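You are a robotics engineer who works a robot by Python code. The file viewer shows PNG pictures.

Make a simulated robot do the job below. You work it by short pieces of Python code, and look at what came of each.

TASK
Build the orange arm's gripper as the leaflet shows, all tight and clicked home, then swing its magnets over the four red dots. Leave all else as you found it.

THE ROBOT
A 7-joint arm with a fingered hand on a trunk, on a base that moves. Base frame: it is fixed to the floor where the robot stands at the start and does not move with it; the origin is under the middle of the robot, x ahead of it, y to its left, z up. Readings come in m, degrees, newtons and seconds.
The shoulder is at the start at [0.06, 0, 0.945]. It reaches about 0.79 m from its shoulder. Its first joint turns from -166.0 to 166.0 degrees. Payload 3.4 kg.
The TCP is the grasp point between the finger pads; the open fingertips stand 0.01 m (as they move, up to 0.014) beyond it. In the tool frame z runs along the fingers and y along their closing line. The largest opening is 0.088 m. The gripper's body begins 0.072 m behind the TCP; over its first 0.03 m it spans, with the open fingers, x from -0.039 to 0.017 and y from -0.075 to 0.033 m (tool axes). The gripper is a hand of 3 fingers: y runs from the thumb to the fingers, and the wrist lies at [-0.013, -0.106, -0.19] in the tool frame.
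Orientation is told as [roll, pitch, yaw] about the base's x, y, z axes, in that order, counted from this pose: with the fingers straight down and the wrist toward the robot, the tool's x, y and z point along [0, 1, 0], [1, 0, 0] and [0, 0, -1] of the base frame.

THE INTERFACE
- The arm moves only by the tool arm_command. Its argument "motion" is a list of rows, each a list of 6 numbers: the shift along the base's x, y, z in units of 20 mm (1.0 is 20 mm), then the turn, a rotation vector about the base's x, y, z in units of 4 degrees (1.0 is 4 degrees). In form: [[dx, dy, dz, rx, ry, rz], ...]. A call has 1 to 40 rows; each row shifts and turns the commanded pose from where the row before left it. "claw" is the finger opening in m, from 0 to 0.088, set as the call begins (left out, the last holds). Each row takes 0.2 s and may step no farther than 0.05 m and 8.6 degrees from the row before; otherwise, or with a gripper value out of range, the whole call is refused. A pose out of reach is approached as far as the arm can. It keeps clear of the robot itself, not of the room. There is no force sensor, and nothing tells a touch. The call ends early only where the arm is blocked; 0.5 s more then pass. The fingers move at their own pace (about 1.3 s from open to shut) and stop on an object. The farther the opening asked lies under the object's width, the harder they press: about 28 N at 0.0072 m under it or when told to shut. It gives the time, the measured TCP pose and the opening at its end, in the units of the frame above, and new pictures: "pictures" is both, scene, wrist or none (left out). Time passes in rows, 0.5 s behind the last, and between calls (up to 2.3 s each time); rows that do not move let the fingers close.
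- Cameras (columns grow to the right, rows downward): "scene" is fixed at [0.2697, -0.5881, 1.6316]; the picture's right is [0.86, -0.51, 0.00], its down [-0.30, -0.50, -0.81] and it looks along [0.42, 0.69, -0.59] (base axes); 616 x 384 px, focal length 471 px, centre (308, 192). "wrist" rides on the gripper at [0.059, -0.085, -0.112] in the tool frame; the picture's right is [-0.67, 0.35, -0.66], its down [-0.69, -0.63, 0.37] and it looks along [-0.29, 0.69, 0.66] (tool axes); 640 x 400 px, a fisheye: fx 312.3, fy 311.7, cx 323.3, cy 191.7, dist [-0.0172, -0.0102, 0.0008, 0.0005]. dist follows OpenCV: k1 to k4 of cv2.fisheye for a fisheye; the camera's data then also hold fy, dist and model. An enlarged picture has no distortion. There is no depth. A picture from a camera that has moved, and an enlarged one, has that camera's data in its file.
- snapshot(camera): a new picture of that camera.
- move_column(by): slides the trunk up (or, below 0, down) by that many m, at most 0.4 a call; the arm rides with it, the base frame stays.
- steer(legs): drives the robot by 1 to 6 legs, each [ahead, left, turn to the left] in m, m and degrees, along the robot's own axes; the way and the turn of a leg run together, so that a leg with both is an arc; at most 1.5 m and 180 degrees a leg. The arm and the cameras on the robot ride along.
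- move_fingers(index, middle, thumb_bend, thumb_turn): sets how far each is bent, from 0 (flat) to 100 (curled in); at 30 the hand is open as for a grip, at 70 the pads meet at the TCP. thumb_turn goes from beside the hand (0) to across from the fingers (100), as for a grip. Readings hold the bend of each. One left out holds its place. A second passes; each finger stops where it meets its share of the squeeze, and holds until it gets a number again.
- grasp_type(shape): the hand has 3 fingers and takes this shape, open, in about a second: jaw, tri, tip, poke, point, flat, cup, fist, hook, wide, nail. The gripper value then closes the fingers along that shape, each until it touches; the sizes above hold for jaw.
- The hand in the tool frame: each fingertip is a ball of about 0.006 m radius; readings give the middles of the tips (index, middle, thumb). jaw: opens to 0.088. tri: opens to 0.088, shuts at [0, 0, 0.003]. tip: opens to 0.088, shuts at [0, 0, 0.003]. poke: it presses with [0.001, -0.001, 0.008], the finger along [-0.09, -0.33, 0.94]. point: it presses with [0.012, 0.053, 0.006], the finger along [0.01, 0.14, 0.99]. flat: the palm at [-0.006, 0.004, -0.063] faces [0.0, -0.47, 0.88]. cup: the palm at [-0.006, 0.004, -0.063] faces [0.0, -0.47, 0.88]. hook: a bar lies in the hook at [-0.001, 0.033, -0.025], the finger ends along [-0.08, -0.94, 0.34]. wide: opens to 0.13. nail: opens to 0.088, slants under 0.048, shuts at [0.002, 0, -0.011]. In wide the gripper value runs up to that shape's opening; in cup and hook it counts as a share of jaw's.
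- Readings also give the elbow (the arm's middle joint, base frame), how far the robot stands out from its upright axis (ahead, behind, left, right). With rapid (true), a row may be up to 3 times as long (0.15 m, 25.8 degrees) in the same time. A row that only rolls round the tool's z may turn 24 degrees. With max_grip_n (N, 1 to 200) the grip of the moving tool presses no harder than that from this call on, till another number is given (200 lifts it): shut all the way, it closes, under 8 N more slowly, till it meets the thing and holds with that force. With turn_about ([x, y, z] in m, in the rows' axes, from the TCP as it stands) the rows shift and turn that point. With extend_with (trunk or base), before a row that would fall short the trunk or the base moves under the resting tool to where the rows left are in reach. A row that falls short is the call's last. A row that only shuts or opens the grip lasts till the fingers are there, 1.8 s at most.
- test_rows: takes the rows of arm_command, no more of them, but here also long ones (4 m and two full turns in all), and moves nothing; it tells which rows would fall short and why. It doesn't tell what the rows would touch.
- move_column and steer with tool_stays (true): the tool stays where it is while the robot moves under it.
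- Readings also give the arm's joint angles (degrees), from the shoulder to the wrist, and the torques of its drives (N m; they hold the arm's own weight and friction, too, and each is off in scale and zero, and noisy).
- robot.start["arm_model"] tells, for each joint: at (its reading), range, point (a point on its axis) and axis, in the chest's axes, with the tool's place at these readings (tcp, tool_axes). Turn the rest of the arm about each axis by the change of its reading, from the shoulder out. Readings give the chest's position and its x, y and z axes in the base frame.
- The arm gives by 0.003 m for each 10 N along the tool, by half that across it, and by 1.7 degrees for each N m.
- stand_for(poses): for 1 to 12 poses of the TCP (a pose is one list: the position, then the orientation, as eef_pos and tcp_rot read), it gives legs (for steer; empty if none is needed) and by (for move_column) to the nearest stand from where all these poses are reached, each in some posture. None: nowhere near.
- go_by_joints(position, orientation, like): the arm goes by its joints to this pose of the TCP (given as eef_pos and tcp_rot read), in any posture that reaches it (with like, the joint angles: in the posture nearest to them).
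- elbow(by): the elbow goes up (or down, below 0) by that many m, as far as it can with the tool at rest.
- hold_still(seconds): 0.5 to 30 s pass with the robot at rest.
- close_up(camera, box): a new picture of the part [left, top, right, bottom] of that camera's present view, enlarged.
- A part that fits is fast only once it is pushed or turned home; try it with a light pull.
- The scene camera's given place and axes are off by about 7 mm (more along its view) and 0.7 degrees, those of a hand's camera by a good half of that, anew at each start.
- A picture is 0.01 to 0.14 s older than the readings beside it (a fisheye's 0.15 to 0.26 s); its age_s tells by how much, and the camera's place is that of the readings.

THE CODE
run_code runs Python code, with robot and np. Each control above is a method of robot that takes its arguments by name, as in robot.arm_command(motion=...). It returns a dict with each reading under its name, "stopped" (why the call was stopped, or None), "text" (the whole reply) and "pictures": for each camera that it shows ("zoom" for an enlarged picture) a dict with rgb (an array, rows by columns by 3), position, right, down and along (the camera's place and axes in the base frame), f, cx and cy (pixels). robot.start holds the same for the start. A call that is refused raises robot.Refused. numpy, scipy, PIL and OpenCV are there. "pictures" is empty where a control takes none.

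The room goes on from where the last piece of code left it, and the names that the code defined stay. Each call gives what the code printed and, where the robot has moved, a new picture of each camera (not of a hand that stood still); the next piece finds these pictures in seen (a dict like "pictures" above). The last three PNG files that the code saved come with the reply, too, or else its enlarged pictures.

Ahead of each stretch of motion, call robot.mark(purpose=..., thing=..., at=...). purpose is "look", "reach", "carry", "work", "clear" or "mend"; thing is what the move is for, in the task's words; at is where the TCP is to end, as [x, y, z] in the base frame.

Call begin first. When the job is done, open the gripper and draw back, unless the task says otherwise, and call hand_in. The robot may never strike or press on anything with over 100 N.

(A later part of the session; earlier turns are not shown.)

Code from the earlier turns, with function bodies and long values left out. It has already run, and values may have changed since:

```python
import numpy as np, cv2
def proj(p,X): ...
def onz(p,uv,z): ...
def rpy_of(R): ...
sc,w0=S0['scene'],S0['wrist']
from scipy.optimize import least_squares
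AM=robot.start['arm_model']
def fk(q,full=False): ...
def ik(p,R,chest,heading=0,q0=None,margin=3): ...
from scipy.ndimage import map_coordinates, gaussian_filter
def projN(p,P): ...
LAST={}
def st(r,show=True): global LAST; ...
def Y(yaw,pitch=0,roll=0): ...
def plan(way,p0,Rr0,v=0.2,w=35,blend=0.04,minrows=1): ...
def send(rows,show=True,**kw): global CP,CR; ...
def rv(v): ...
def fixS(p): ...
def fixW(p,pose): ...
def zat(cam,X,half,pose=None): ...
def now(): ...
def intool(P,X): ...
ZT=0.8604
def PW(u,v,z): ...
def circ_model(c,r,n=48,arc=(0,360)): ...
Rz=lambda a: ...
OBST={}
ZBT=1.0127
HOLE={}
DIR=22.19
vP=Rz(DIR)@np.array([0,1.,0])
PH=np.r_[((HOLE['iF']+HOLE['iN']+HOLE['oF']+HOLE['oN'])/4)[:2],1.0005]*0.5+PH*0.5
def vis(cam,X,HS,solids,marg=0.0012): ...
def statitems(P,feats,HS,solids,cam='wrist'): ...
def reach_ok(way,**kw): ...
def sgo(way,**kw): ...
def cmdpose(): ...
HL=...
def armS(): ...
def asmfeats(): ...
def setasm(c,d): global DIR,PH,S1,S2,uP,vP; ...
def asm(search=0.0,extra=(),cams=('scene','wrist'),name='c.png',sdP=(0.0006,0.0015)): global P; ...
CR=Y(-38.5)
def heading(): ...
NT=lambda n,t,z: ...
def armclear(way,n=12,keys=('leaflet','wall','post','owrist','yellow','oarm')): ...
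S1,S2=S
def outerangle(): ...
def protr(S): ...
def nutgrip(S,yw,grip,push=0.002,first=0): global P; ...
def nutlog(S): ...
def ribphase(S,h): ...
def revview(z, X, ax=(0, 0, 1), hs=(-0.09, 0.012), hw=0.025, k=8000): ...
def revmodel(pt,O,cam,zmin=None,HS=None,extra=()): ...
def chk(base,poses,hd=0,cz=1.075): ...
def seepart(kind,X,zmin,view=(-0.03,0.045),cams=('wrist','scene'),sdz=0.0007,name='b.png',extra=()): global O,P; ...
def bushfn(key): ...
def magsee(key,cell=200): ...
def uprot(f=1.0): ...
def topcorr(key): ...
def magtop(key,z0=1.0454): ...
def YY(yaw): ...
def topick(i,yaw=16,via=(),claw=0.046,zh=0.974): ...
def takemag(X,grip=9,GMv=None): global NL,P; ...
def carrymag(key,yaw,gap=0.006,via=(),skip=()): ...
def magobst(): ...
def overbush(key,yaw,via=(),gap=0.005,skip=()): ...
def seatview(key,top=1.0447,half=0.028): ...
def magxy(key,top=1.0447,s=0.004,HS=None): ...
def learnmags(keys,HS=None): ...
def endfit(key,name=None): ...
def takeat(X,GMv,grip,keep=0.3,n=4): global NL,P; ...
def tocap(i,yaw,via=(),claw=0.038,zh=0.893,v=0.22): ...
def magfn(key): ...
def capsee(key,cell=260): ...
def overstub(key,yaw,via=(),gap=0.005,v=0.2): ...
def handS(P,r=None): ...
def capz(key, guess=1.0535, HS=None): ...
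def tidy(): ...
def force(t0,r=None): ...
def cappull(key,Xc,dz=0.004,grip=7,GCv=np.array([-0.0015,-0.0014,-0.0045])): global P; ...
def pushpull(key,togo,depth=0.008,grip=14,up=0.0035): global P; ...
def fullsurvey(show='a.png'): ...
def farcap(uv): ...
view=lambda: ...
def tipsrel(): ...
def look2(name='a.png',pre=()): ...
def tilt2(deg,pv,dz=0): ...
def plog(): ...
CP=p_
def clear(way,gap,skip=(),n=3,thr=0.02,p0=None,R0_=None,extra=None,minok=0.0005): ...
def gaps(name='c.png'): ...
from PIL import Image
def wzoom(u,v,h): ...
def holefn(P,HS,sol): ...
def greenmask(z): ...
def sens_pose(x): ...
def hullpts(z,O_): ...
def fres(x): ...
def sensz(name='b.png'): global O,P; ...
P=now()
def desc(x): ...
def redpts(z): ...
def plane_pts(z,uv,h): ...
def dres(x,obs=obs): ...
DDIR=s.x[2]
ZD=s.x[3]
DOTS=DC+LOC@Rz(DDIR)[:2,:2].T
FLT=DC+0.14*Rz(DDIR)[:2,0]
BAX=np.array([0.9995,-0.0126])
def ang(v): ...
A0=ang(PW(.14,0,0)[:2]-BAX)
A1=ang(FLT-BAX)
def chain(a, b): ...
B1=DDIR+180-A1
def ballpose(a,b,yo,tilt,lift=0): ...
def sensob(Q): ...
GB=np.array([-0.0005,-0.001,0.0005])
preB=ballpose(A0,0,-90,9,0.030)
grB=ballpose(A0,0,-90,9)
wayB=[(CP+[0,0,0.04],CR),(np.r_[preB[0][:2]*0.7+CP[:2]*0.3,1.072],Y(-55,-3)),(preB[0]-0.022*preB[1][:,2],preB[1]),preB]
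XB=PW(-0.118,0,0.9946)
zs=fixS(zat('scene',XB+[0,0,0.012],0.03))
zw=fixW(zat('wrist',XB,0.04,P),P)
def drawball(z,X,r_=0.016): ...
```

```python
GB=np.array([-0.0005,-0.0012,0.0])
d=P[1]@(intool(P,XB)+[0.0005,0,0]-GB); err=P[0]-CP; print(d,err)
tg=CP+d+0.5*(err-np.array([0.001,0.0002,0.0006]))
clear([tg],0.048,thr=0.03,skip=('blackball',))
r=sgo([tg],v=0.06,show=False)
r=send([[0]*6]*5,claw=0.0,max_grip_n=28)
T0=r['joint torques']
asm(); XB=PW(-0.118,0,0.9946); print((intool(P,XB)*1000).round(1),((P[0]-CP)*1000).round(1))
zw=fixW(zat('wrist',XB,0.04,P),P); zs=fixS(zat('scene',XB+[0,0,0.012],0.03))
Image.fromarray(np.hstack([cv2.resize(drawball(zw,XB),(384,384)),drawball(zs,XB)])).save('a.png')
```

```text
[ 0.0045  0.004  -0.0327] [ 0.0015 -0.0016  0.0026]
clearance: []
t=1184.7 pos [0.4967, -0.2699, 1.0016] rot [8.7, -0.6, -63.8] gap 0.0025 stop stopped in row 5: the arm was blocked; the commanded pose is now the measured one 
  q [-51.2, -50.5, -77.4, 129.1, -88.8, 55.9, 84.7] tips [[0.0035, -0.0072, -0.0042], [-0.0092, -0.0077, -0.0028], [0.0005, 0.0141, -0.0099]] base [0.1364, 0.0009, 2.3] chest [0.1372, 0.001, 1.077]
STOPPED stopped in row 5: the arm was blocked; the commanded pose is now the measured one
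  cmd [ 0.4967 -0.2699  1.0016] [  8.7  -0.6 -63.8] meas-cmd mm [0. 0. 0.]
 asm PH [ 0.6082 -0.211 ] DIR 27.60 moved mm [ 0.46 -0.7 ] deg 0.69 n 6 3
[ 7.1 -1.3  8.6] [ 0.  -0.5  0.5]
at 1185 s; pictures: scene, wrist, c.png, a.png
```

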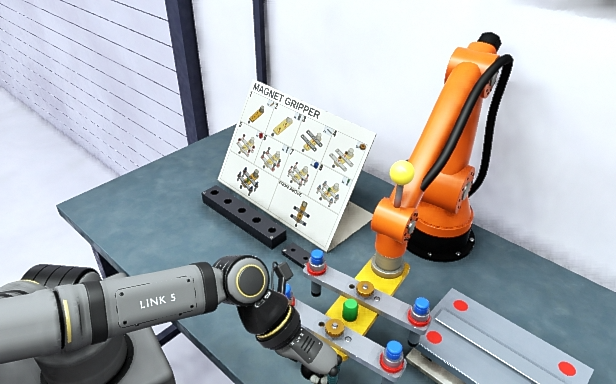

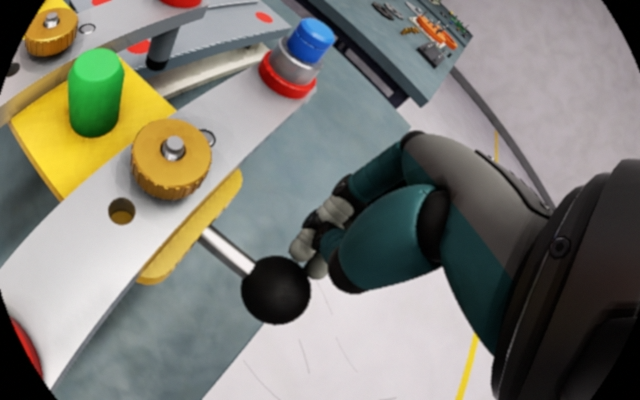

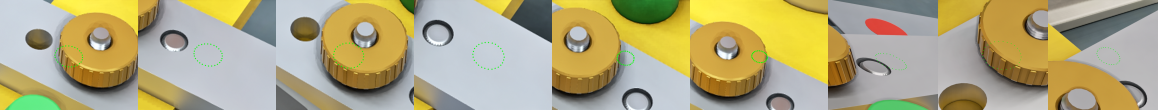

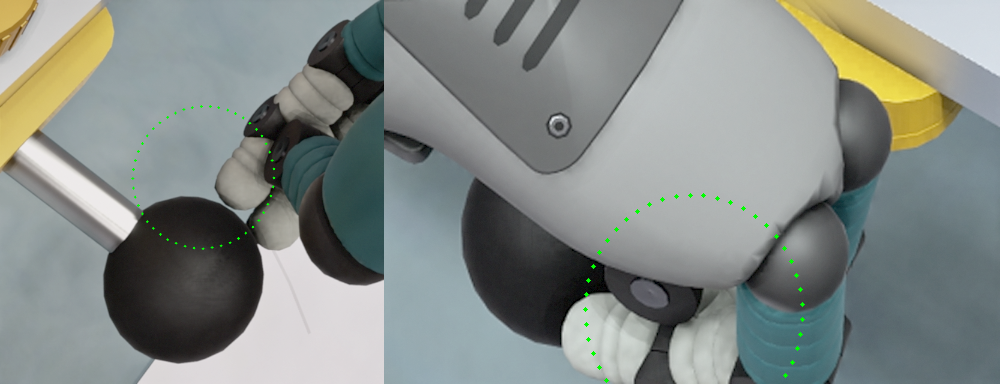

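```python
print(LAST['text'][:900])
def chainfit(a0,b0,ra=(-6,6,0.08),rb=(-6,6,0.3)):
    # coarse search over the two joint angles on one scene zoom, then fine fit
    fl,d,bl=chain(a0,b0); c=np.r_[fl-0.14*Rz(d)[:2,0],1.02]; z=fixS(zat('scene',c,0.11))
    g=gaussian_filter(np.sqrt(z['rgb'].astype('f4')),(1.2,1.2,0)); gy,gx=np.gradient(g,axis=(0,1)); G=np.sqrt(np.sqrt((gx**2+gy**2).sum(2))).astype('f4')
    Q=np.vstack([circ_model(Xl,r_,30)[0] for Xl,r_,k in asmfeats()]+[circ_model([u,0,1.0268],0.0145,40)[0] for u in (-.05,.05)]+[circ_model([0,0,1.0334],0.01,40)[0]])
    best=[]
    for a in a0+np.arange(*ra):
        for b in b0+np.arange(*rb):
            fl,d,_=chain(a,b); Rr=Rz(d); uv=projN(z,np.r_[fl,0]+(Q-[0.14,0,0])@Rr.T).astype('f4'); best.append((cv2.remap(G,uv[None,:,0],uv[None,:,1],cv2.INTER_LINEAR).sum(),a,b))
    _,a,b=max(best); fl,d,_=chain(a,b); setasm(fl-0.14*Rz(d)[:2,0],d); return a,b
def joints_now():
    fl=PW(.14,0,0)[:2]; a=ang(fl-BAX); return a,(DIR+180-a+180)%360-180,np.linalg.norm(fl-BAX)
print(chainfit(A0-2,0)); asm(); asm(); print(joints_now())
XB=PW(-0.118,0,0.9946); print((intool(P,XB)*1000).round(1),((P[0]-CP)*1000).round(1))
zw=fixW(zat('wrist',XB,0.05,P),P); zs=fixS(zat('scene',XB+[0,0,0.012],0.045))
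Image.fromarray(np.hstack([cv2.resize(drawball(zw,XB),(384,384)),drawball(zs,XB)])).save('a.png')
```

```text
time_s: 1184.7
eef_pos: [0.4967, -0.2699, 1.0016]
tcp_rot: [8.7, -0.6, -63.8]
finger_gap: 0.0025
shape: jaw
bend: [76.0, 76.0, 77.0, 100.0]
fingertips: [[0.0035, -0.0072, -0.0042], [-0.0092, -0.0077, -0.0028], [0.0005, 0.0141, -0.0099]]
joint angles: [-51.2, -50.5, -77.4, 129.1, -88.8, 55.9, 84.7]
joint torques: [0.13, 4.15, 4.45, -3.24, -0.26, -0.21, -0.04]
elbow: [0.1101, -0.174, 1.2476]
joints allow a turn about the tool's z of: [130.0, -220.0]
trunk travel left (down, up): [-0.551, 0.039]
robot x, y, heading: [0.1364, 0.0009, 2.3]
stands out: [0.368, 0.279, 0.273, 0.33]
chest position: [0.1372, 0.001, 1.077]
chest axes: [[0.9992, 0.0405, 0.0012], [-0.0405, 0.9992, 0.0001], [-0.0012, -0.0001, 1.0]]
stopped in row 5: the arm was blocked; the commanded pose is now the measured one
(np.float64(204.92745082046278), np.float64(-0.6000000000000032))
 asm PH [ 0.601  -0.1964] DIR 24.57 moved mm [1.08 0.32] deg 0.25 n 6 4
 asm PH [ 0.601  -0.1964] DIR 24.57 moved mm [ 0.   -0.01] deg -0.00 n 6 4
(np.float64(204.84722580398795), np.float64(-0.27605192835878256), np.float64(0.29887841870901216))
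[  7.5 -23.5   8. ] [-0.5 -0.4  0. ]
at 1185 s; pictures: c.png, a.png
```

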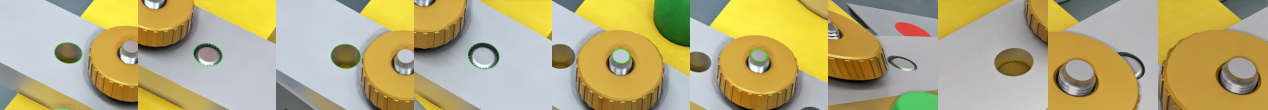

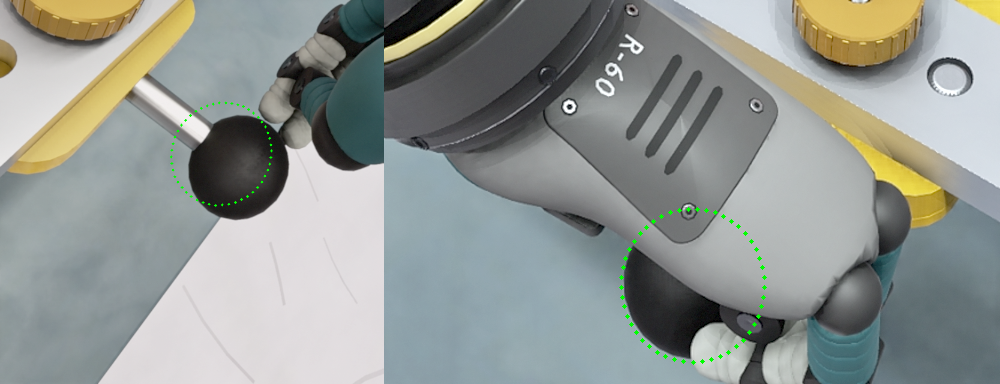

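```python
r=robot.snapshot(camera='wrist'); print(r['text'][:700]); w=r['pictures']['wrist']; print(w['position'])
P=now(); print(P[0],rpy_of(P[1]))
it=statitems(P,[(S1,0.00294),(S2,0.00294)],handS(P),[])
base=fixW(w,P); im=w['rgb'].copy()
for Xq in (S1,S2,PH+[0,0,0.033],XB,np.r_[HOLE['oN'][:2],1.053],*[np.r_[d_,ZD] for d_ in DOTS]):
    u,v=proj(base,Xq); cv2.drawMarker(im,(int(u),int(v)),(255,0,255),cv2.MARKER_CROSS,8,1)
Image.fromarray(cv2.resize(im,None,fx=2,fy=2)).save('a.png')
```

```text
taken
[ 0.496  -0.1746  1.1208]
[ 0.4966 -0.2703  1.0019] [  8.6403  -0.5148 -63.8258]
at 1185 s; pictures: a.png
```

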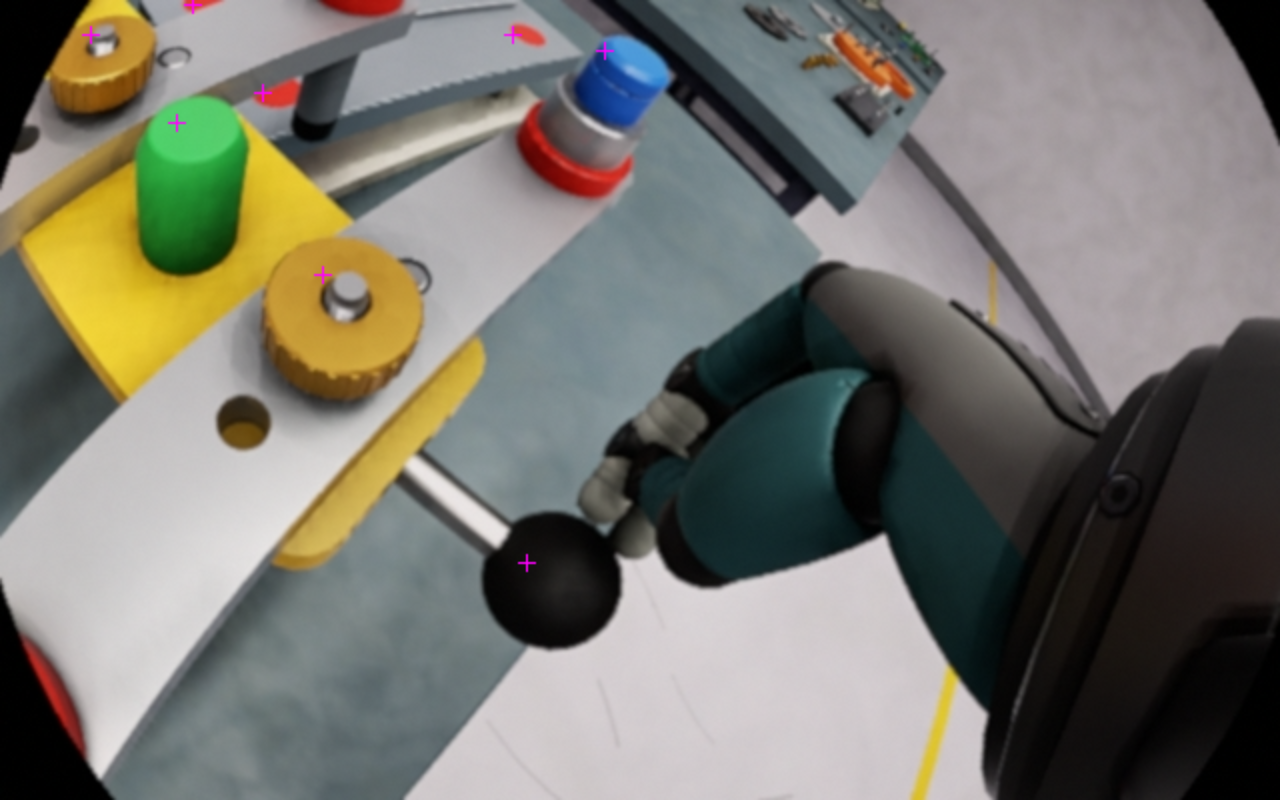

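```python
# plate half-width and thickness from the obstacle model
for v in np.arange(0.028,0.042,0.002): print(round(v,3),OBST['plate'](np.array([PW(0,v,0.9946)])).round(4),end='; ')
print()
for z in np.arange(0.982,0.992,0.002): print(round(z,3),OBST['plate'](np.array([PW(0,0.0,z)])).round(4),end='; ')
print()
for u in np.arange(0.024,0.04,0.002): print(round(u,3),OBST['barIn'](np.array([PW(u,0.04,1.006)])).round(4),end='; ')
print('\nbench corner',onz(base,(410,127),ZT))
zs=fixS(zat('scene',PH+[0,0,0.01],0.07)); im=zs['rgb'].copy()
for v,z,c in ((0.035,1.0005,(255,0,0)),(-0.035,1.0005,(255,0,0)),(-0.035,0.9885,(0,0,255))):
    for u in np.arange(-0.03,0.031,0.005):
        uv=projN(zs,PW(u,v,z)[None])[0]; cv2.circle(im,(int(uv[0]),int(uv[1])),1,c,-1)
Image.fromarray(cv2.resize(im,None,fx=2,fy=2)).save('a.png')
```

```text
0.028 [-0.0059]; 0.03 [-0.0059]; 0.032 [-0.0051]; 0.034 [-0.0031]; 0.036 [-0.0011]; 0.038 [0.0009]; 0.04 [0.0029]; 0.042 [0.0049]; 
0.982 [0.0065]; 0.984 [0.0045]; 0.986 [0.0025]; 0.988 [0.0005]; 0.99 [-0.0015]; 0.992 [-0.0035]; 
0.024 [0.007]; 0.026 [0.005]; 0.028 [0.003]; 0.03 [0.001]; 0.032 [-0.001]; 0.034 [-0.003]; 0.036 [-0.005]; 0.038 [-0.0054]; 
bench corner [ 0.5968 -0.7666  0.8604]
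at 1185 s; pictures: a.png
```

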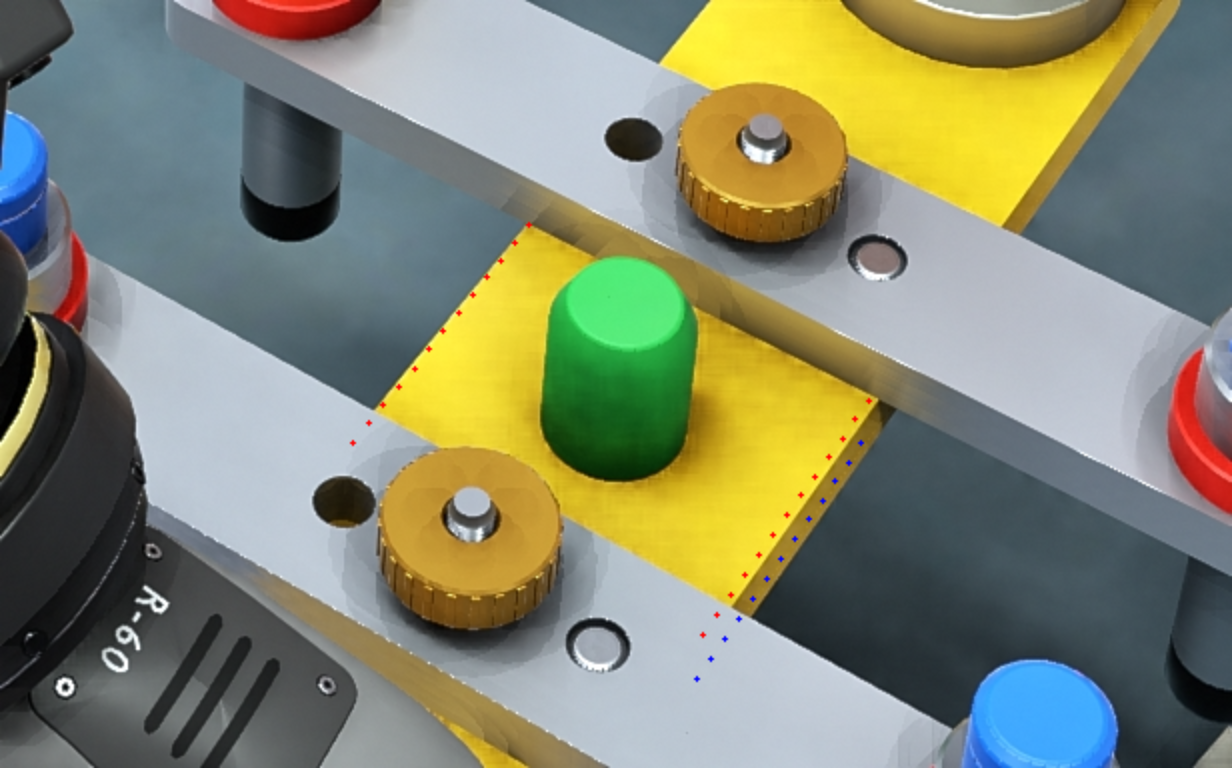

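```python
GPL=np.array([-0.002,0.0,0.0015])
def platepose(a,b,tilt,lift=0):
    fl,d,bl=chain(a,b); R=Rz(d)@rv(np.radians([0,-tilt,0]))@Y(-90); c=np.r_[fl-0.14*Rz(d)[:2,0],0.9946]; return c-R@GPL-lift*R[:,2],R
An,Bn,_=joints_now()
for tilt in (0,8,14):
    pre=platepose(An,Bn,tilt,0.06)
    try: clear([platepose(An,Bn,tilt)],0.088,p0=pre[0],R0_=pre[1],thr=0.04)
    except AssertionError: pass
for s_,tilt in ((0.15,10),(0.18,8),(0.20,8),(0.22,5)):
    ch=np.array(LAST['chest position'])+s_*np.array([0.25,-0.968,0]); q=np.array(LAST['joint angles']); print(s_,tilt)
    for a,b in ((An,0),(An,-20),(An,-45),(An+18,-52),(An+38,-60),(A1,B1)):
        p_,R_=platepose(a,b,tilt)
        q,err=ik(p_,R_,ch,heading(),q); pts=fk(q,True)[2]
        print('  ',round(a),round(b),p_.round(3),q.round(0),round(float(np.linalg.norm(pts[5]-pts[1])),3),np.round(err,4))
print(AM['range'])
```

```text
clearance: [('plate', 4, 'thumb', 0.9), ('sensor', 14, 'thumb', 0.9), ('barOut', 14, 'middle', 0.9), ('barIn', 16, 'index', 0.9), ('studs', 26, 'middle', 0.8), ('topoN', 33, 'middle', 0.7), ('nuts', 34, 'palm', 0.9), ('topoF', 37, 'link7', 0.9), ('topiN', 38, 'index', 0.7), ('topiF', 40, 'camera', 0.9)]
clearance: [('plate', 4, 'thumb', 0.9), ('barOut', 11, 'middle', 0.9), ('sensor', 14, 'thumb', 0.9), ('barIn', 19, 'index', 0.9), ('studs', 21, 'middle', 0.7), ('nuts', 28, 'palm', 0.9), ('topoF', 30, 'link7', 0.9), ('topoN', 30, 'middle', 0.6)]
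clearance: [('plate', 4, 'thumb', 0.9), ('barOut', 8, 'middle', 0.9), ('sensor', 15, 'thumb', 0.9), ('studs', 18, 'middle', 0.6), ('barIn', 19, 'index', 0.9), ('nuts', 23, 'palm', 0.9), ('topoF', 25, 'link7', 0.9), ('topoN', 27, 'middle', 0.6)]
0.15 10
   205 0 [ 0.602 -0.197  0.996] [-85. -25. -75. 132. -73.  62. 122.] 0.3 0.0003
   205 -20 [ 0.589 -0.15   0.996] [-81.   5. -68. 124. -40.  60. 127.] 0.331 0.0004
   205 -45 [ 0.597 -0.091  0.996] [-69.  27. -55. 104. -13.  76. 134.] 0.406 0.0002
   223 -52 [ 0.643 -0.195  0.996] [-55.  26. -57. 107. -19.  60. 116.] 0.398 0.0001
   243 -60 [ 0.724 -0.286  0.996] [-28.  35. -48.  90. -13.  48.  90.] 0.452 0.0002
   262 -65 [ 0.823 -0.348  0.996] [ -1.  52. -33.  56.  -2.  50.  66.] 0.538 0.0004
0.18 8
   205 0 [ 0.602 -0.197  0.996] [-83. -15. -70. 131. -62.  58. 120.] 0.303 0.0007
   205 -20 [ 0.59  -0.15   0.996] [-81.   7. -63. 122. -35.  63. 127.] 0.34 0.0002
   205 -45 [ 0.598 -0.091  0.996] [-69.  29. -53. 101. -10.  80. 135.] 0.417 0.0002
   223 -52 [ 0.643 -0.195  0.996] [-58.  26. -56. 105. -18.  64. 117.] 0.403 0.0001
   243 -60 [ 0.725 -0.286  0.996] [-32.  35. -48.  91. -13.  52.  92.] 0.45 0.0002
   262 -65 [ 0.823 -0.348  0.996] [ -7.  51. -35.  59.  -4.  52.  69.] 0.531 0.0003
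0.2 8
   205 0 [ 0.602 -0.197  0.996] [-81. -11. -65. 131. -58.  58. 121.] 0.303 0.0003
   205 -20 [ 0.59  -0.15   0.996] [-80.   8. -59. 121. -34.  65. 129.] 0.343 0.0002
   205 -45 [ 0.598 -0.091  0.996] [-69.  29. -50. 100. -10.  82. 138.] 0.422 0.0002
   223 -52 [ 0.643 -0.195  0.996] [-59.  25. -54. 105. -19.  66. 120.] 0.403 0.0001
   243 -60 [ 0.725 -0.286  0.996] [-35.  33. -48.  93. -15.  53.  95.] 0.445 0.0002
   262 -65 [ 0.823 -0.348  0.996] [-10.  48. -35.  63.  -6.  51.  71.] 0.523 0.0003
0.22 5
   205 0 [ 0.602 -0.197  0.996] [-77.  -5. -59. 128. -50.  58. 117.] 0.313 0.0003
   205 -20 [ 0.59  -0.15   0.996] [-77.  11. -54. 118. -30.  68. 126.] 0.357 0.0001
   205 -45 [ 0.598 -0.091  0.996] [-68.  30. -47.  96.  -8.  86. 137.] 0.435 0.0002
   223 -52 [ 0.643 -0.195  0.996] [-58.  26. -51. 103. -17.  71. 119.] 0.412 0.0001
   243 -60 [ 0.725 -0.286  0.996] [-36.  34. -47.  91. -15.  58.  95.] 0.451 0.0001
   262 -65 [ 0.823 -0.348  0.996] [-12.  49. -36.  62.  -7.  55.  72.] 0.526 0.0003
[[-164.0, 164.0], [-84.0, 118.0], [-147.0, 147.0], [2.0, 147.0], [-164.0, 164.0], [-115.0, 115.0], [-172.0, 172.0]]
at 1185 s; pictures: none, as the robot has not moved
```

```python
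hov=platepose(An,Bn,8,0.068); print(hov[0],rpy_of(hov[1]))
up=CP+np.array([0.0,-0.004,0.04])
robot.mark(purpose='mend',thing='black ball handle (slipped grip)',at=[float(x) for x in up])
clear([up],0.0,thr=0.03,skip=('blackball',))
wayP=[(np.r_[CP[:2]*0.75+hov[0][:2]*0.25,1.066],hov[1]),hov]
clear(wayP,0.088,p0=up,R0_=CR,thr=0.03)
assert reach_ok([up]+wayP)
r=sgo([up],v=0.1,show=False)
robot.mark(purpose='reach',thing="orange arm's gripper plate",at=[float(x) for x in platepose(An,Bn,8)[0]])
r=sgo(wayP,v=0.15,claw=0.088,grip=18,blend=0.02)
r=robot.steer(legs=[[0.042,-0.1955,0]],tool_stays=True); st(r); print(r['text'][-200:])
p_,R_=cmdpose(); print('cmd',p_,rpy_of(R_),'mine',CP,rpy_of(CR))
```

```text
[ 0.593  -0.2001  1.0637] [  8.       0.     -65.4288]
clearance: []
clearance: [('topoN', 24, 'index', 0.53), ('studs', 25, 'middle', 0.68), ('blackball', 26, 'index', 0.0)]
t=1188.3 pos [0.5939, -0.2001, 1.0616] rot [7.8, 0.0, -65.3] gap 0.0877 stop None 
  q [-78.3, -38.2, -81.5, 111.7, -76.4, 66.0, 90.7] tips [[0.0052, 0.0499, 0.0016], [-0.0094, 0.0494, 0.003], [-0.0002, -0.0511, 0.0008]] base [0.1361, 0.0007, 2.3] chest [0.1376, 0.002, 1.0798]
  cmd [ 0.593  -0.2001  1.0637] [  8.    -0.   -65.43] meas-cmd mm [ 0.9 -0.  -2.1]
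t=1192.8 pos [0.5929, -0.1915, 1.0617] rot [7.8, -0.1, -65.3] gap 0.0877 stop None 
  q [-81.5, -27.7, -57.2, 126.0, -63.1, 77.4, 116.7] tips [[0.0052, 0.0499, 0.0016], [-0.0098, 0.0502, 0.0022], [-0.0002, -0.0511, 0.0008]] base [0.1894, -0.1859, 2.2] chest [0.188, -0.1832, 1.0765]
ing: [0.1894, -0.1859, 2.2]
stands out: [0.436, 0.269, 0.274, 0.267]
chest position: [0.188, -0.1832, 1.0765]
chest axes: [[0.9992, 0.0399, 0.0006], [-0.0399, 0.9992, -0.0006], [-0.0006, 0.0005, 1.0]]
cmd [ 0.5932 -0.1912  1.0618] [  9.2004   0.2751 -65.5449] mine [ 0.593  -0.2001  1.0637] [  8.      -0.     -65.4288]
at 1193 s; pictures: scene, wrist
```

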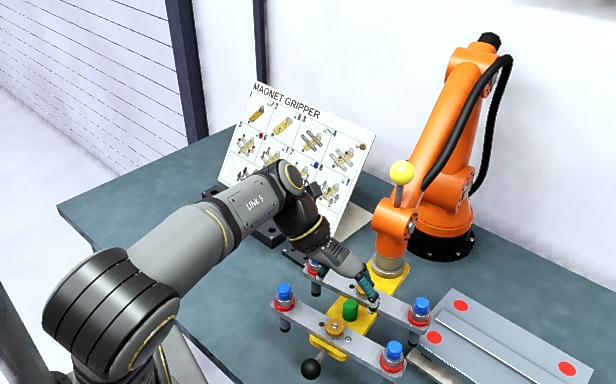

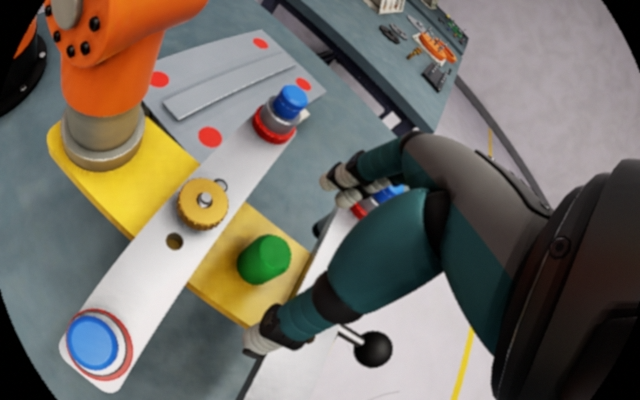

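```python
CP=p_.copy()
asm(search=0.003); asm(); An,Bn,rr=joints_now(); print(An,Bn,rr,'err',((P[0]-CP)*1000).round(1),rpy_of(P[1]))
base=fixW(w0,P)
DW6=[wzoom(*proj(base,np.r_[d_,ZD]),22) for d_ in DOTS]
for k,z in enumerate(DW6):
    for uv in redpts(z):
        Q=plane_pts(z,uv,ZD)[:,:2]
        if np.linalg.norm(Q.mean(0)-DOTS[k])<0.012:
            s=least_squares(lambda x:np.linalg.norm(Q-x[:2],axis=1)-x[2],[*Q.mean(0),0.013],loss='cauchy',f_scale=0.0003); print(k,((s.x[:2]-DOTS[k])*1000).round(1),s.x[2].round(4))
Xc=np.r_[PH[:2],0.9946]+vP*-0.0005
print('plate centre in tool',(intool(P,Xc)*1000).round(1))
zw=fixW(zat('wrist',PH,0.07,P),P); im=zw['rgb'].copy()
for v,z,c in ((0.0365,1.0005,(255,0,0)),(-0.0365,1.0005,(255,0,0)),(0.0365,0.9885,(0,0,255))):
    for u in np.arange(-0.03,0.031,0.005):
        uv=projN(zw,PW(u,v,z)[None])[0]; cv2.circle(im,(int(uv[0]),int(uv[1])),2,c,-1)
Image.fromarray(im).save('a.png')
```

```text
asm PH [ 0.6009 -0.1961] DIR 24.98 moved mm [-0.1   0.29] deg 0.41 n 3 3
 asm PH [ 0.6009 -0.1961] DIR 24.97 moved mm [ 0.   -0.01] deg -0.01 n 3 3
204.6027174457597 0.36750552716171114 0.29884566935625073 err [-0.  -1.   0.6] [  7.7589  -0.0812 -65.2454]
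0 [-0.8 -0.3] 0.0138
1 [-0.9 -0.3] 0.0139
2 [-0.5 -1.1] 0.0138
3 [-0.7 -1.4] 0.0138
plate centre in tool [-3.8  7.2 67.9]
at 1193 s; pictures: c.png, a.png
```

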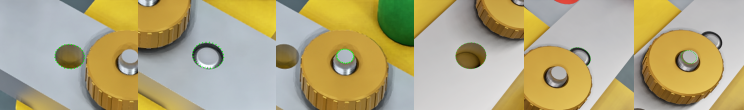

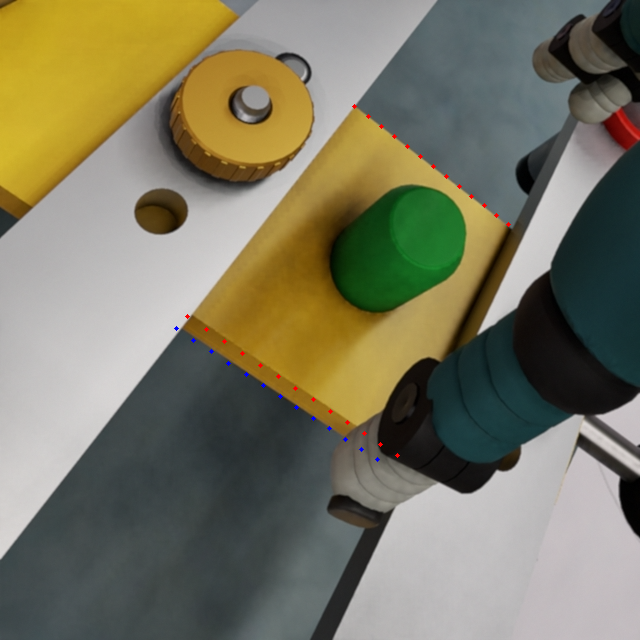

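```python
An,Bn=204.7,0.1
gp_=platepose(An,Bn,8); Xc=np.r_[PH[:2],0.9946]
gpos=Xc-gp_[1]@(GPL+[0,-0.0008,0])-np.array([0.0005,-0.0003,0.0005])
wayP=[(gpos-0.04*gp_[1][:,2],gp_[1]),(gpos,gp_[1])]
clear(wayP,0.088,thr=0.03)
r=sgo(wayP,v=0.07,blend=0.01,post=2)
asm(); Xc=np.r_[PH[:2],0.9946]; print('plate centre in tool',(intool(P,Xc)*1000).round(1),joints_now())
for t_ in r['fingertips']: print(' tip in plate frame',(((P[0]+P[1]@t_)-Xc)@Rz(DIR)*1000).round(1))
Image.fromarray(fixS(zat('scene',PH+[0,0,0.01],0.07))['rgb']).save('a.png')
```

```text
clearance: [('plate', 4, 'thumb', 0.91), ('barOut', 11, 'middle', 0.91), ('sensor', 13, 'thumb', 0.91), ('barIn', 18, 'index', 0.91), ('studs', 22, 'middle', 0.73), ('nuts', 27, 'palm', 0.91), ('topoF', 30, 'link7', 0.91), ('topoN', 30, 'middle', 0.64)]
t=1194.6 pos [0.6012, -0.1975, 0.9958] rot [7.8, 0.0, -65.3] gap 0.0877 stop None 
  q [-88.0, -17.3, -71.9, 131.4, -64.0, 61.2, 122.5] tips [[0.0052, 0.0499, 0.0016], [-0.0098, 0.0502, 0.0022], [-0.0002, -0.0511, 0.0008]] base [0.1893, -0.1858, 2.2] chest [0.1881, -0.1832, 1.0768]
  cmd [ 0.6023 -0.1958  0.9959] [  8.   -0.  -65.2] meas-cmd mm [-1.1 -1.7 -0.1]
 asm PH [ 0.601  -0.1966] DIR 24.44 moved mm [ 0.12 -0.48] deg -0.53 n 5 3
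plate centre in tool [-1.  -1.3  1.8] (np.float64(204.9434566449116), np.float64(-0.5035687506538409), np.float64(0.29893791243585843))
 tip in plate frame [  6.4 -51.2   1. ]
 tip in plate frame [ -8.3 -51.6  -1.6]
 tip in plate frame [ 0.4 49.8  1.2]
at 1195 s; pictures: scene, wrist, c.png, a.png
```

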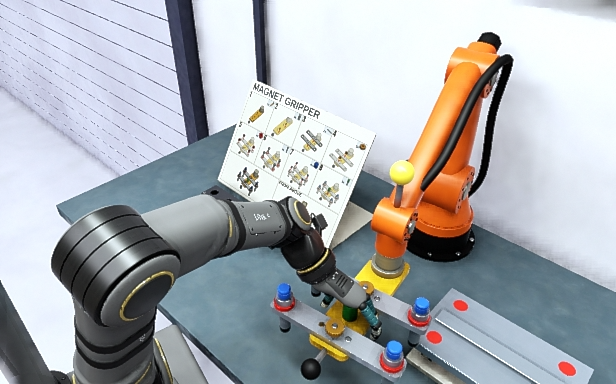

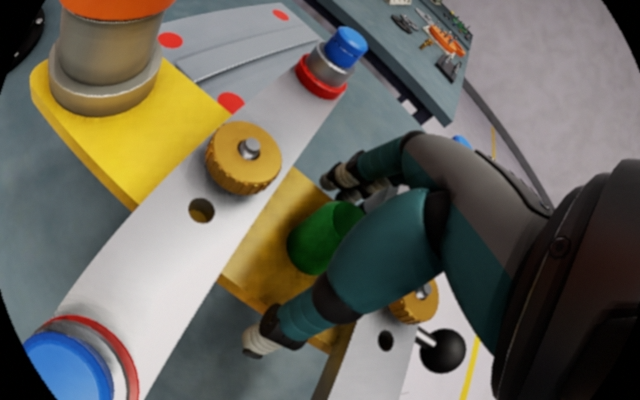

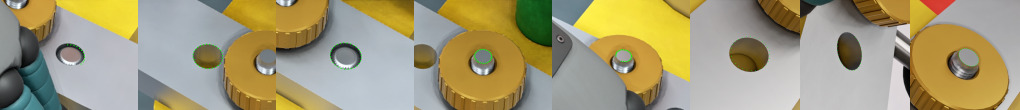

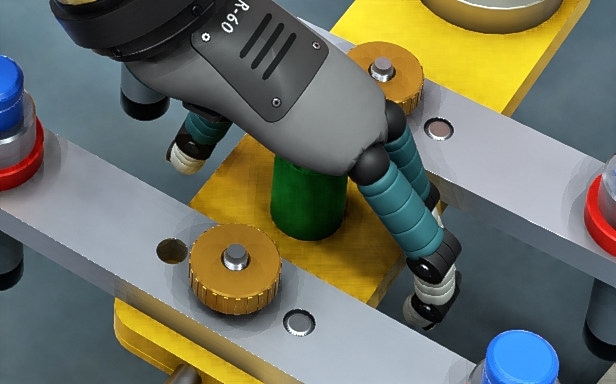

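```python
r=send([[0,0,-0.0025/0.02,0,0,0],[0]*6],show=False)
r=send([[0]*6]*3,claw=0.055,max_grip_n=16)
T0=r['joint torques']
def gripstate(name='a.png'):
    global Xc
    Xc=np.r_[PH[:2],0.9946]; print(' joints',np.round(joints_now(),2),'plate centre in tool',(intool(P,Xc)*1000).round(1),'hand yaw - plate %.1f'%(rpy_of(P[1])[2]+90-DIR),'err',((P[0]-CP)*1000).round(1),'F',force(T0)[0])
    print(' tips in plate frame',[(((P[0]+P[1]@t_)-Xc)@Rz(DIR)*1000).round(1).tolist() for t_ in LAST['fingertips']])
    Image.fromarray(fixS(zat('scene',PH+[0,0,0.01],0.09))['rgb']).save(name)
asm(search=0.003); gripstate()
```

```text
t=1197.0 pos [0.6018, -0.1967, 0.9975] rot [7.7, 0.3, -65.1] gap 0.0583 stop None 
  q [-87.5, -17.9, -71.3, 131.1, -63.9, 61.7, 121.8] tips [[0.0048, 0.0349, 0.0031], [-0.0083, 0.0376, 0.0021], [0.0002, -0.0385, 0.0028]] base [0.1893, -0.1858, 2.2] chest [0.1864, -0.1832, 1.0771]
  cmd [ 0.6023 -0.1958  0.9934] [  8.   -0.  -65.2] meas-cmd mm [-0.5 -0.9  4.1]
 asm PH [ 0.6006 -0.1957] DIR 24.56 moved mm [-0.35  0.85] deg 0.12 n 5 3
 joints [204.71  -0.15   0.3 ] plate centre in tool [-1.2 -1.1  3.8] hand yaw - plate 0.3 err [-0.6 -0.7  5.2] F [0. 0. 0.]
 tips in plate frame [[6.1, -36.0, 1.3], [-7.0, -38.8, 0.5], [1.0, 37.4, 1.4]]
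at 1197 s; pictures: scene, wrist, c.png, a.png
```

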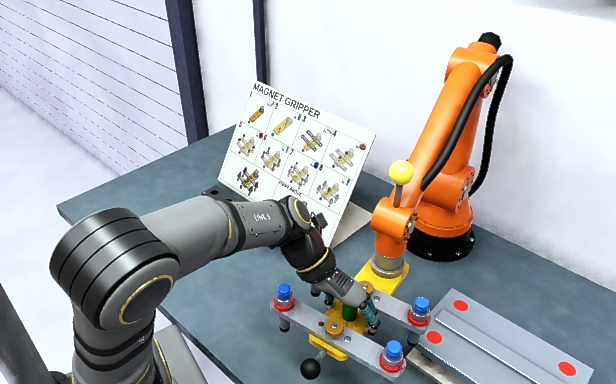

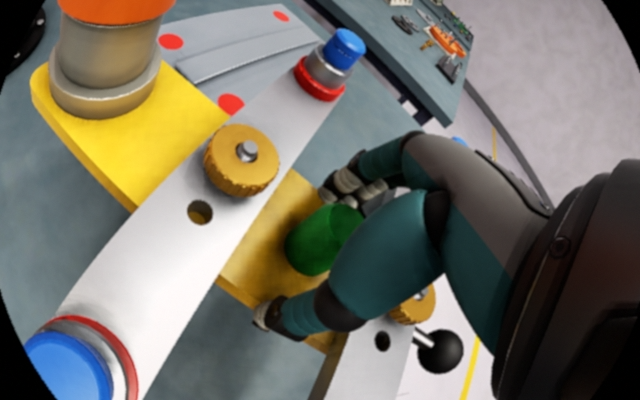

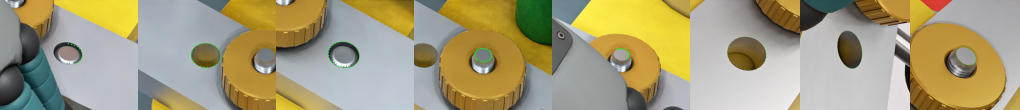

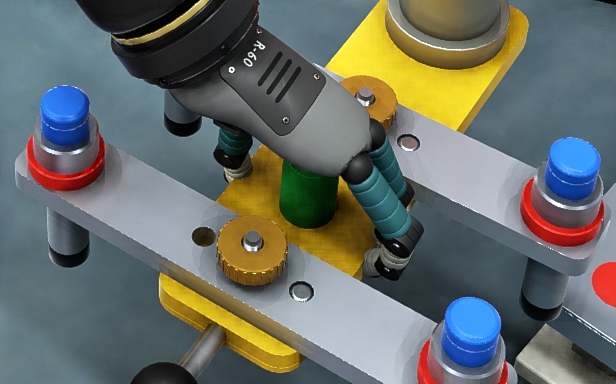

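```python
ims=[]
for cam,Xq in (('scene',PW(0,-0.038,1.0)),('scene',PW(0,0.038,1.0)),('wrist',PW(0,0.038,0.998)),('wrist',PW(0,-0.038,1.0))):
    z=fixS(zat('scene',Xq,0.022)) if cam=='scene' else fixW(zat('wrist',Xq,0.022,P),P); im=z['rgb'].copy()
    for t_ in LAST['fingertips']:
        uv=projN(z,(P[0]+P[1]@t_)[None])[0]; cv2.circle(im,(int(uv[0]),int(uv[1])),int(0.006*z['f']/np.linalg.norm(Xq-z['position'])),(255,0,255),1)
    ims.append(cv2.resize(im if cam=='wrist' else im[:,116:500],(400,400)))
Image.fromarray(np.hstack(ims)).save('a.png'); print(LAST['text'][:420])
```

```text
time_s: 1197.0
eef_pos: [0.6018, -0.1967, 0.9975]
tcp_rot: [7.7, 0.3, -65.1]
finger_gap: 0.0583
shape: jaw
bend: [44.0, 43.0, 44.0, 99.0]
fingertips: [[0.0048, 0.0349, 0.0031], [-0.0083, 0.0376, 0.0021], [0.0002, -0.0385, 0.0028]]
joint angles: [-87.5, -17.9, -71.3, 131.1, -63.9, 61.7, 121.8]
joint torques: [-0.16, 1.14, -0.18, -0.63, 0.54, -0.27, -0.02]
elbow: [0.2811, -0.2514, 1.3307]
joints allow a turn about the
at 1197 s; pictures: a.png
```

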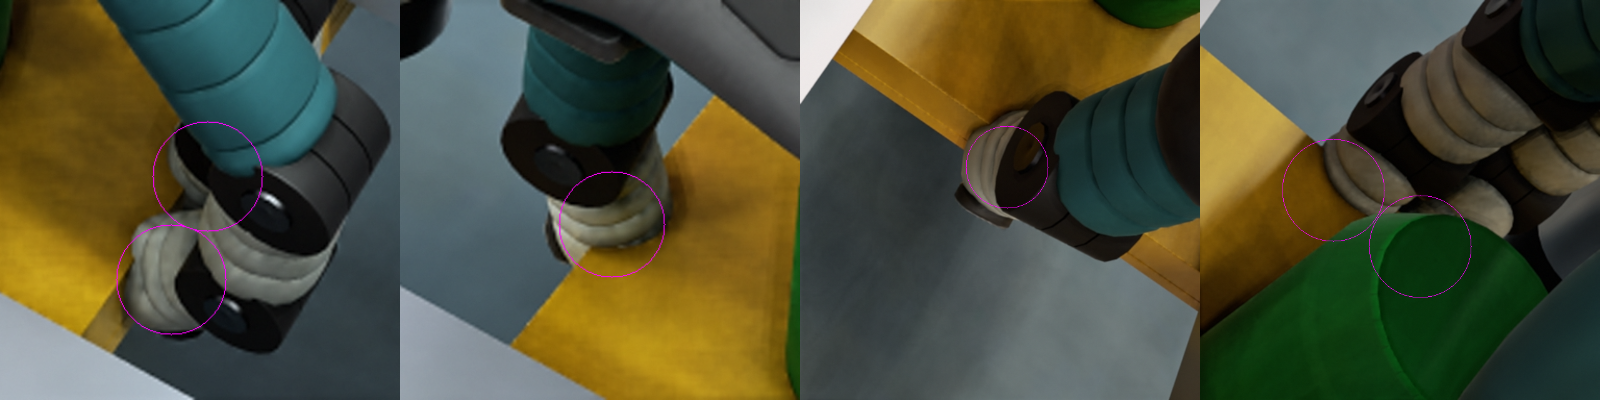

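```python
BAX=np.array([0.9985,-0.0131])
def T_of(a,b):
    fl,d,_=chain(a,b); return np.r_[fl-0.14*Rz(d)[:2,0],0],Rz(d)
a0_,b0_,rr=joints_now(); print(a0_,b0_,rr,'target',ang(FLT-BAX),np.linalg.norm(FLT-BAX))
c0_,R0g=T_of(a0_,b0_); HP=R0g.T@(CP+[0,0,0.003]-c0_); HR=R0g.T@CR
def guide(a,b):
    c,R=T_of(a,b); return c+R@HP,R@HR
def jpath(pts,n=6):
    out=[]
    for (a,b),(a2,b2) in zip(pts[:-1],pts[1:]):
        k=max(1,int(max(abs(a2-a),abs(b2-b))/3))
        out+=[guide(a+(a2-a)*s,b+(b2-b)*s) for s in np.linspace(0,1,k+1)[1:]]
    return out
robot.mark(purpose='work',thing="orange arm's gripper: swing magnets over the red dots",at=[float(x) for x in guide(A1,B1)[0]])
r=sgo(jpath([(a0_,b0_),(a0_,-12)]),v=0.04,w=12,blend=0.002,post=2)
print(chainfit(a0_-1,-7,ra=(-5,3,0.1),rb=(-8,8,0.3))); asm(); gripstate()
```

```text
204.70366488838724 -0.14132128608139283 0.2977813607558892 target 261.83281379942184 0.2993652905759894
t=1199.5 pos [0.5959, -0.1691, 1.0004] rot [8.0, 0.1, -76.4] gap 0.0591 stop None 
  q [-98.4, -4.5, -79.0, 126.2, -48.3, 63.1, 126.9] tips [[0.004, 0.0352, 0.0029], [-0.0071, 0.0371, 0.003], [-0.0068, -0.0384, 0.0025]] base [0.1893, -0.1858, 2.2] chest [0.1869, -0.183, 1.0768]
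  cmd [ 0.5932 -0.1692  0.9964] [  8.    -0.   -77.06] meas-cmd mm [2.7 0.1 4. ]
(np.float64(202.90366488838723), np.float64(-5.400000000000006))
 asm PH [ 0.5891 -0.1721] DIR 17.57 moved mm [ 0.45 -0.17] deg 0.07 n 5 3
 joints [202.94  -5.36   0.3 ] plate centre in tool [-7.2  2.   4.4] hand yaw - plate -3.9 err [1.8 0.5 3.6] F [ 1.2  0.3 -0.6]
 tips in plate frame [[8.6, -33.9, 2.9], [-2.5, -35.0, 1.2], [2.9, 40.3, 2.0]]
at 1199 s; pictures: scene, wrist, c.png, a.png
```

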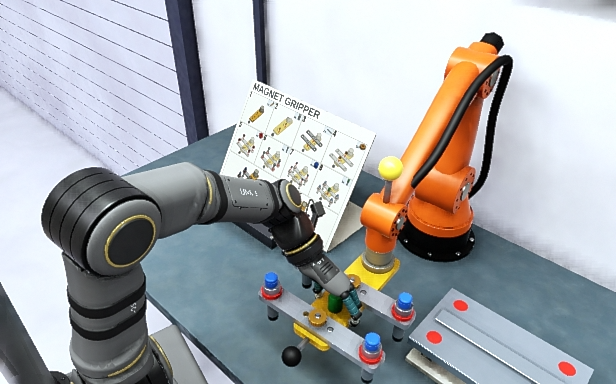

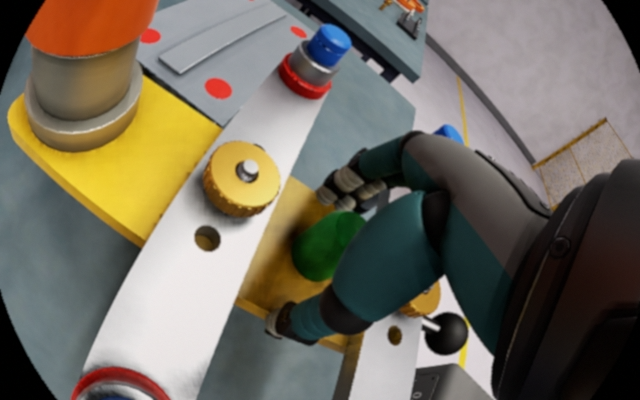

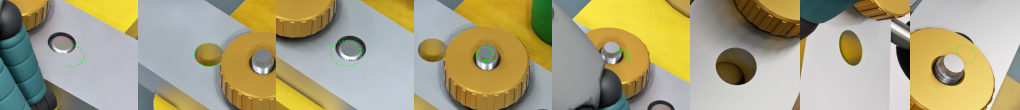

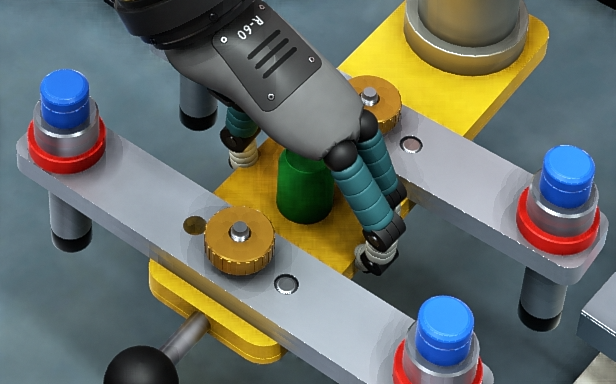

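```python
QA=np.vstack([circ_model(Xl,r_,30)[0] for Xl,r_,k in asmfeats()]+[circ_model([u,0,1.0268],0.0145,40)[0] for u in (-.05,.05)]+[circ_model([*HL[k],ZBT+0.0005],0.018,50)[0] for k in ('iF','iN','oF','oN')]+[circ_model([*HL[k],1.053],0.0085,30)[0] for k in ('iF','iN','oF','oN')])
def freefit(c0,d0,rxy=0.008,rd=5,name='b.png'):
    z=fixS(zat('scene',np.r_[c0[:2],1.02],0.125))
    g=gaussian_filter(np.sqrt(z['rgb'].astype('f4')),(1.0,1.0,0)); gy,gx=np.gradient(g,axis=(0,1)); G=np.sqrt(np.sqrt((gx**2+gy**2).sum(2))).astype('f4')
    HS=np.vstack([handS(P),armS()]); setasm(np.array(c0[:2]),d0)
    Q=QA[vis(z['position'],np.r_[c0[:2],0]+QA@Rz(d0).T,HS,[],0.0)]
    best=(0,*c0[:2],d0)
    for sxy,sd,nx,nd in ((0.001,0.5,int(rxy/0.001),int(rd/0.5)),(0.00025,0.1,4,5)):
        _,x0,y0,dd=best
        for d in dd+sd*np.arange(-nd,nd+1):
            W=Q@Rz(d).T
            for x in x0+sxy*np.arange(-nx,nx+1):
                for y in y0+sxy*np.arange(-nx,nx+1):
                    uv=projN(z,W+[x,y,0]).astype('f4'); s_=cv2.remap(G,uv[None,:,0],uv[None,:,1],cv2.INTER_LINEAR).sum()
                    if s_>best[0]: best=(s_,x,y,d)
    setasm(np.array(best[1:3]),best[3]); im=cv2.resize(z['rgb'],None,fx=2,fy=2,interpolation=cv2.INTER_CUBIC)
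    for uv in projN(z,np.r_[PH[:2],0]+Q@Rz(DIR).T): cv2.circle(im,(int(uv[0]*2+1),int(uv[1]*2+1)),1,(0,255,0),-1)
    Image.fromarray(im).save(name); print(' freefit',PH[:2].round(4),round(DIR,2))
freefit(PH.copy(),DIR); asm(); gripstate()
```

```text
freefit [ 0.5893 -0.1686] 20.77
 asm PH [ 0.5895 -0.1691] DIR 20.74 moved mm [ 0.12 -0.44] deg -0.03 n 5 3
 joints [200.94  -0.2    0.3 ] plate centre in tool [-6.1 -0.9  4.6] hand yaw - plate -7.1 err [1.8 0.5 3.6] F [ 1.2  0.3 -0.6]
 tips in plate frame [[5.3, -37.0, 2.9], [-5.8, -37.6, 1.3], [3.7, 37.3, 2.1]]
at 1199 s; pictures: b.png, c.png, a.png
```

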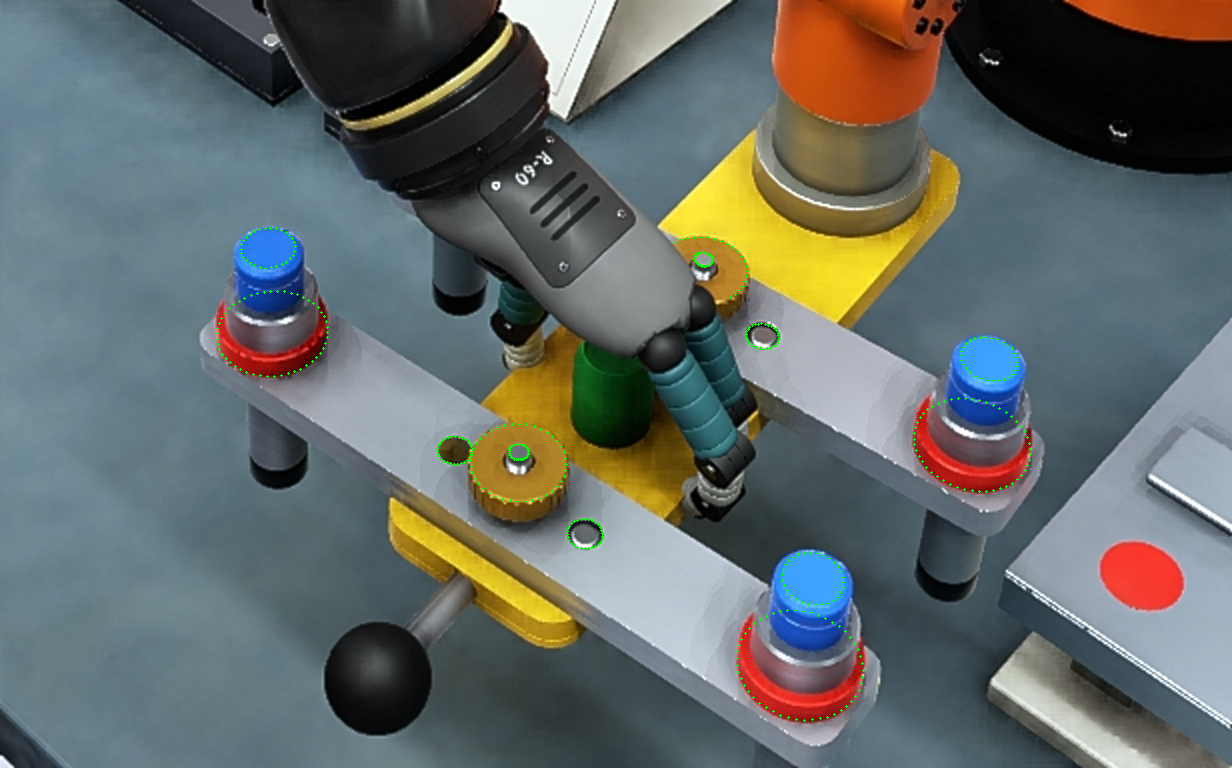

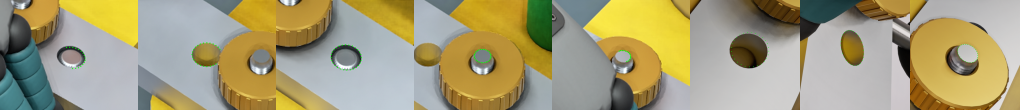

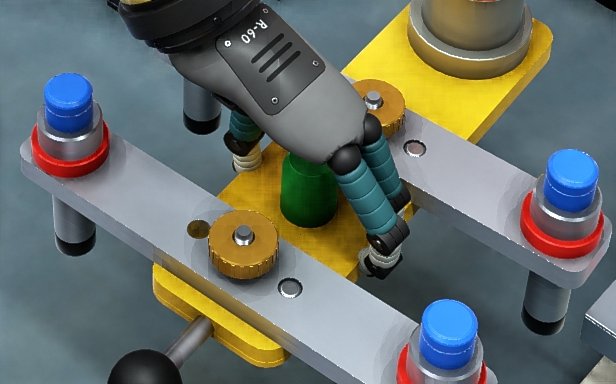

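```python
print(LAST['bend'],LAST['joint torques'],T0)
r=sgo(jpath([(a0_,-12),(a0_,-20)]),v=0.03,w=10,blend=0.002,post=2)
print(r['bend'],r['joint torques'])
P=now(); cg=(P[0]+P[1]@np.array([-0.006,-0.001,0.004]))
freefit(cg,16,rxy=0.008,rd=7); asm(); gripstate()
```

```text
[43.0, 42.0, 44.0, 100.0] [0.01, -0.77, 0.03, -1.05, 0.21, -0.05, 0.01] [-0.16, 1.14, -0.18, -0.63, 0.54, -0.27, -0.02]
t=1201.2 pos [0.59, -0.1488, 0.9999] rot [7.9, 0.2, -84.0] gap 0.0601 stop None 
  q [-94.5, 10.7, -76.5, 122.2, -31.0, 61.9, 123.4] tips [[0.0055, 0.0332, 0.0024], [-0.0069, 0.0362, 0.0031], [-0.0114, -0.039, 0.001]] base [0.1893, -0.1858, 2.2] chest [0.1872, -0.1816, 1.0775]
  cmd [ 0.5902 -0.1504  0.9964] [  8.    -0.   -85.06] meas-cmd mm [-0.2  1.6  3.5]
[45.0, 43.0, 42.0, 100.0] [1.31, -1.48, -1.17, -1.83, 0.04, -0.03, 0.18]
 freefit [ 0.5819 -0.1476] 17.9
 asm PH [ 0.582  -0.1479] DIR 17.81 moved mm [ 0.08 -0.32] deg -0.09 n 5 4
 joints [197.99  -0.18   0.3 ] plate centre in tool [-8.4 -2.   4.4] hand yaw - plate -11.8 err [-0.3  1.3  3.7] F [ 1.5 -2.1  3.3]
 tips in plate frame [[6.0, -37.2, 3.8], [-6.5, -37.7, 1.4], [4.1, 36.9, 3.0]]
at 1201 s; pictures: scene, wrist, b.png, c.png, a.png
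```

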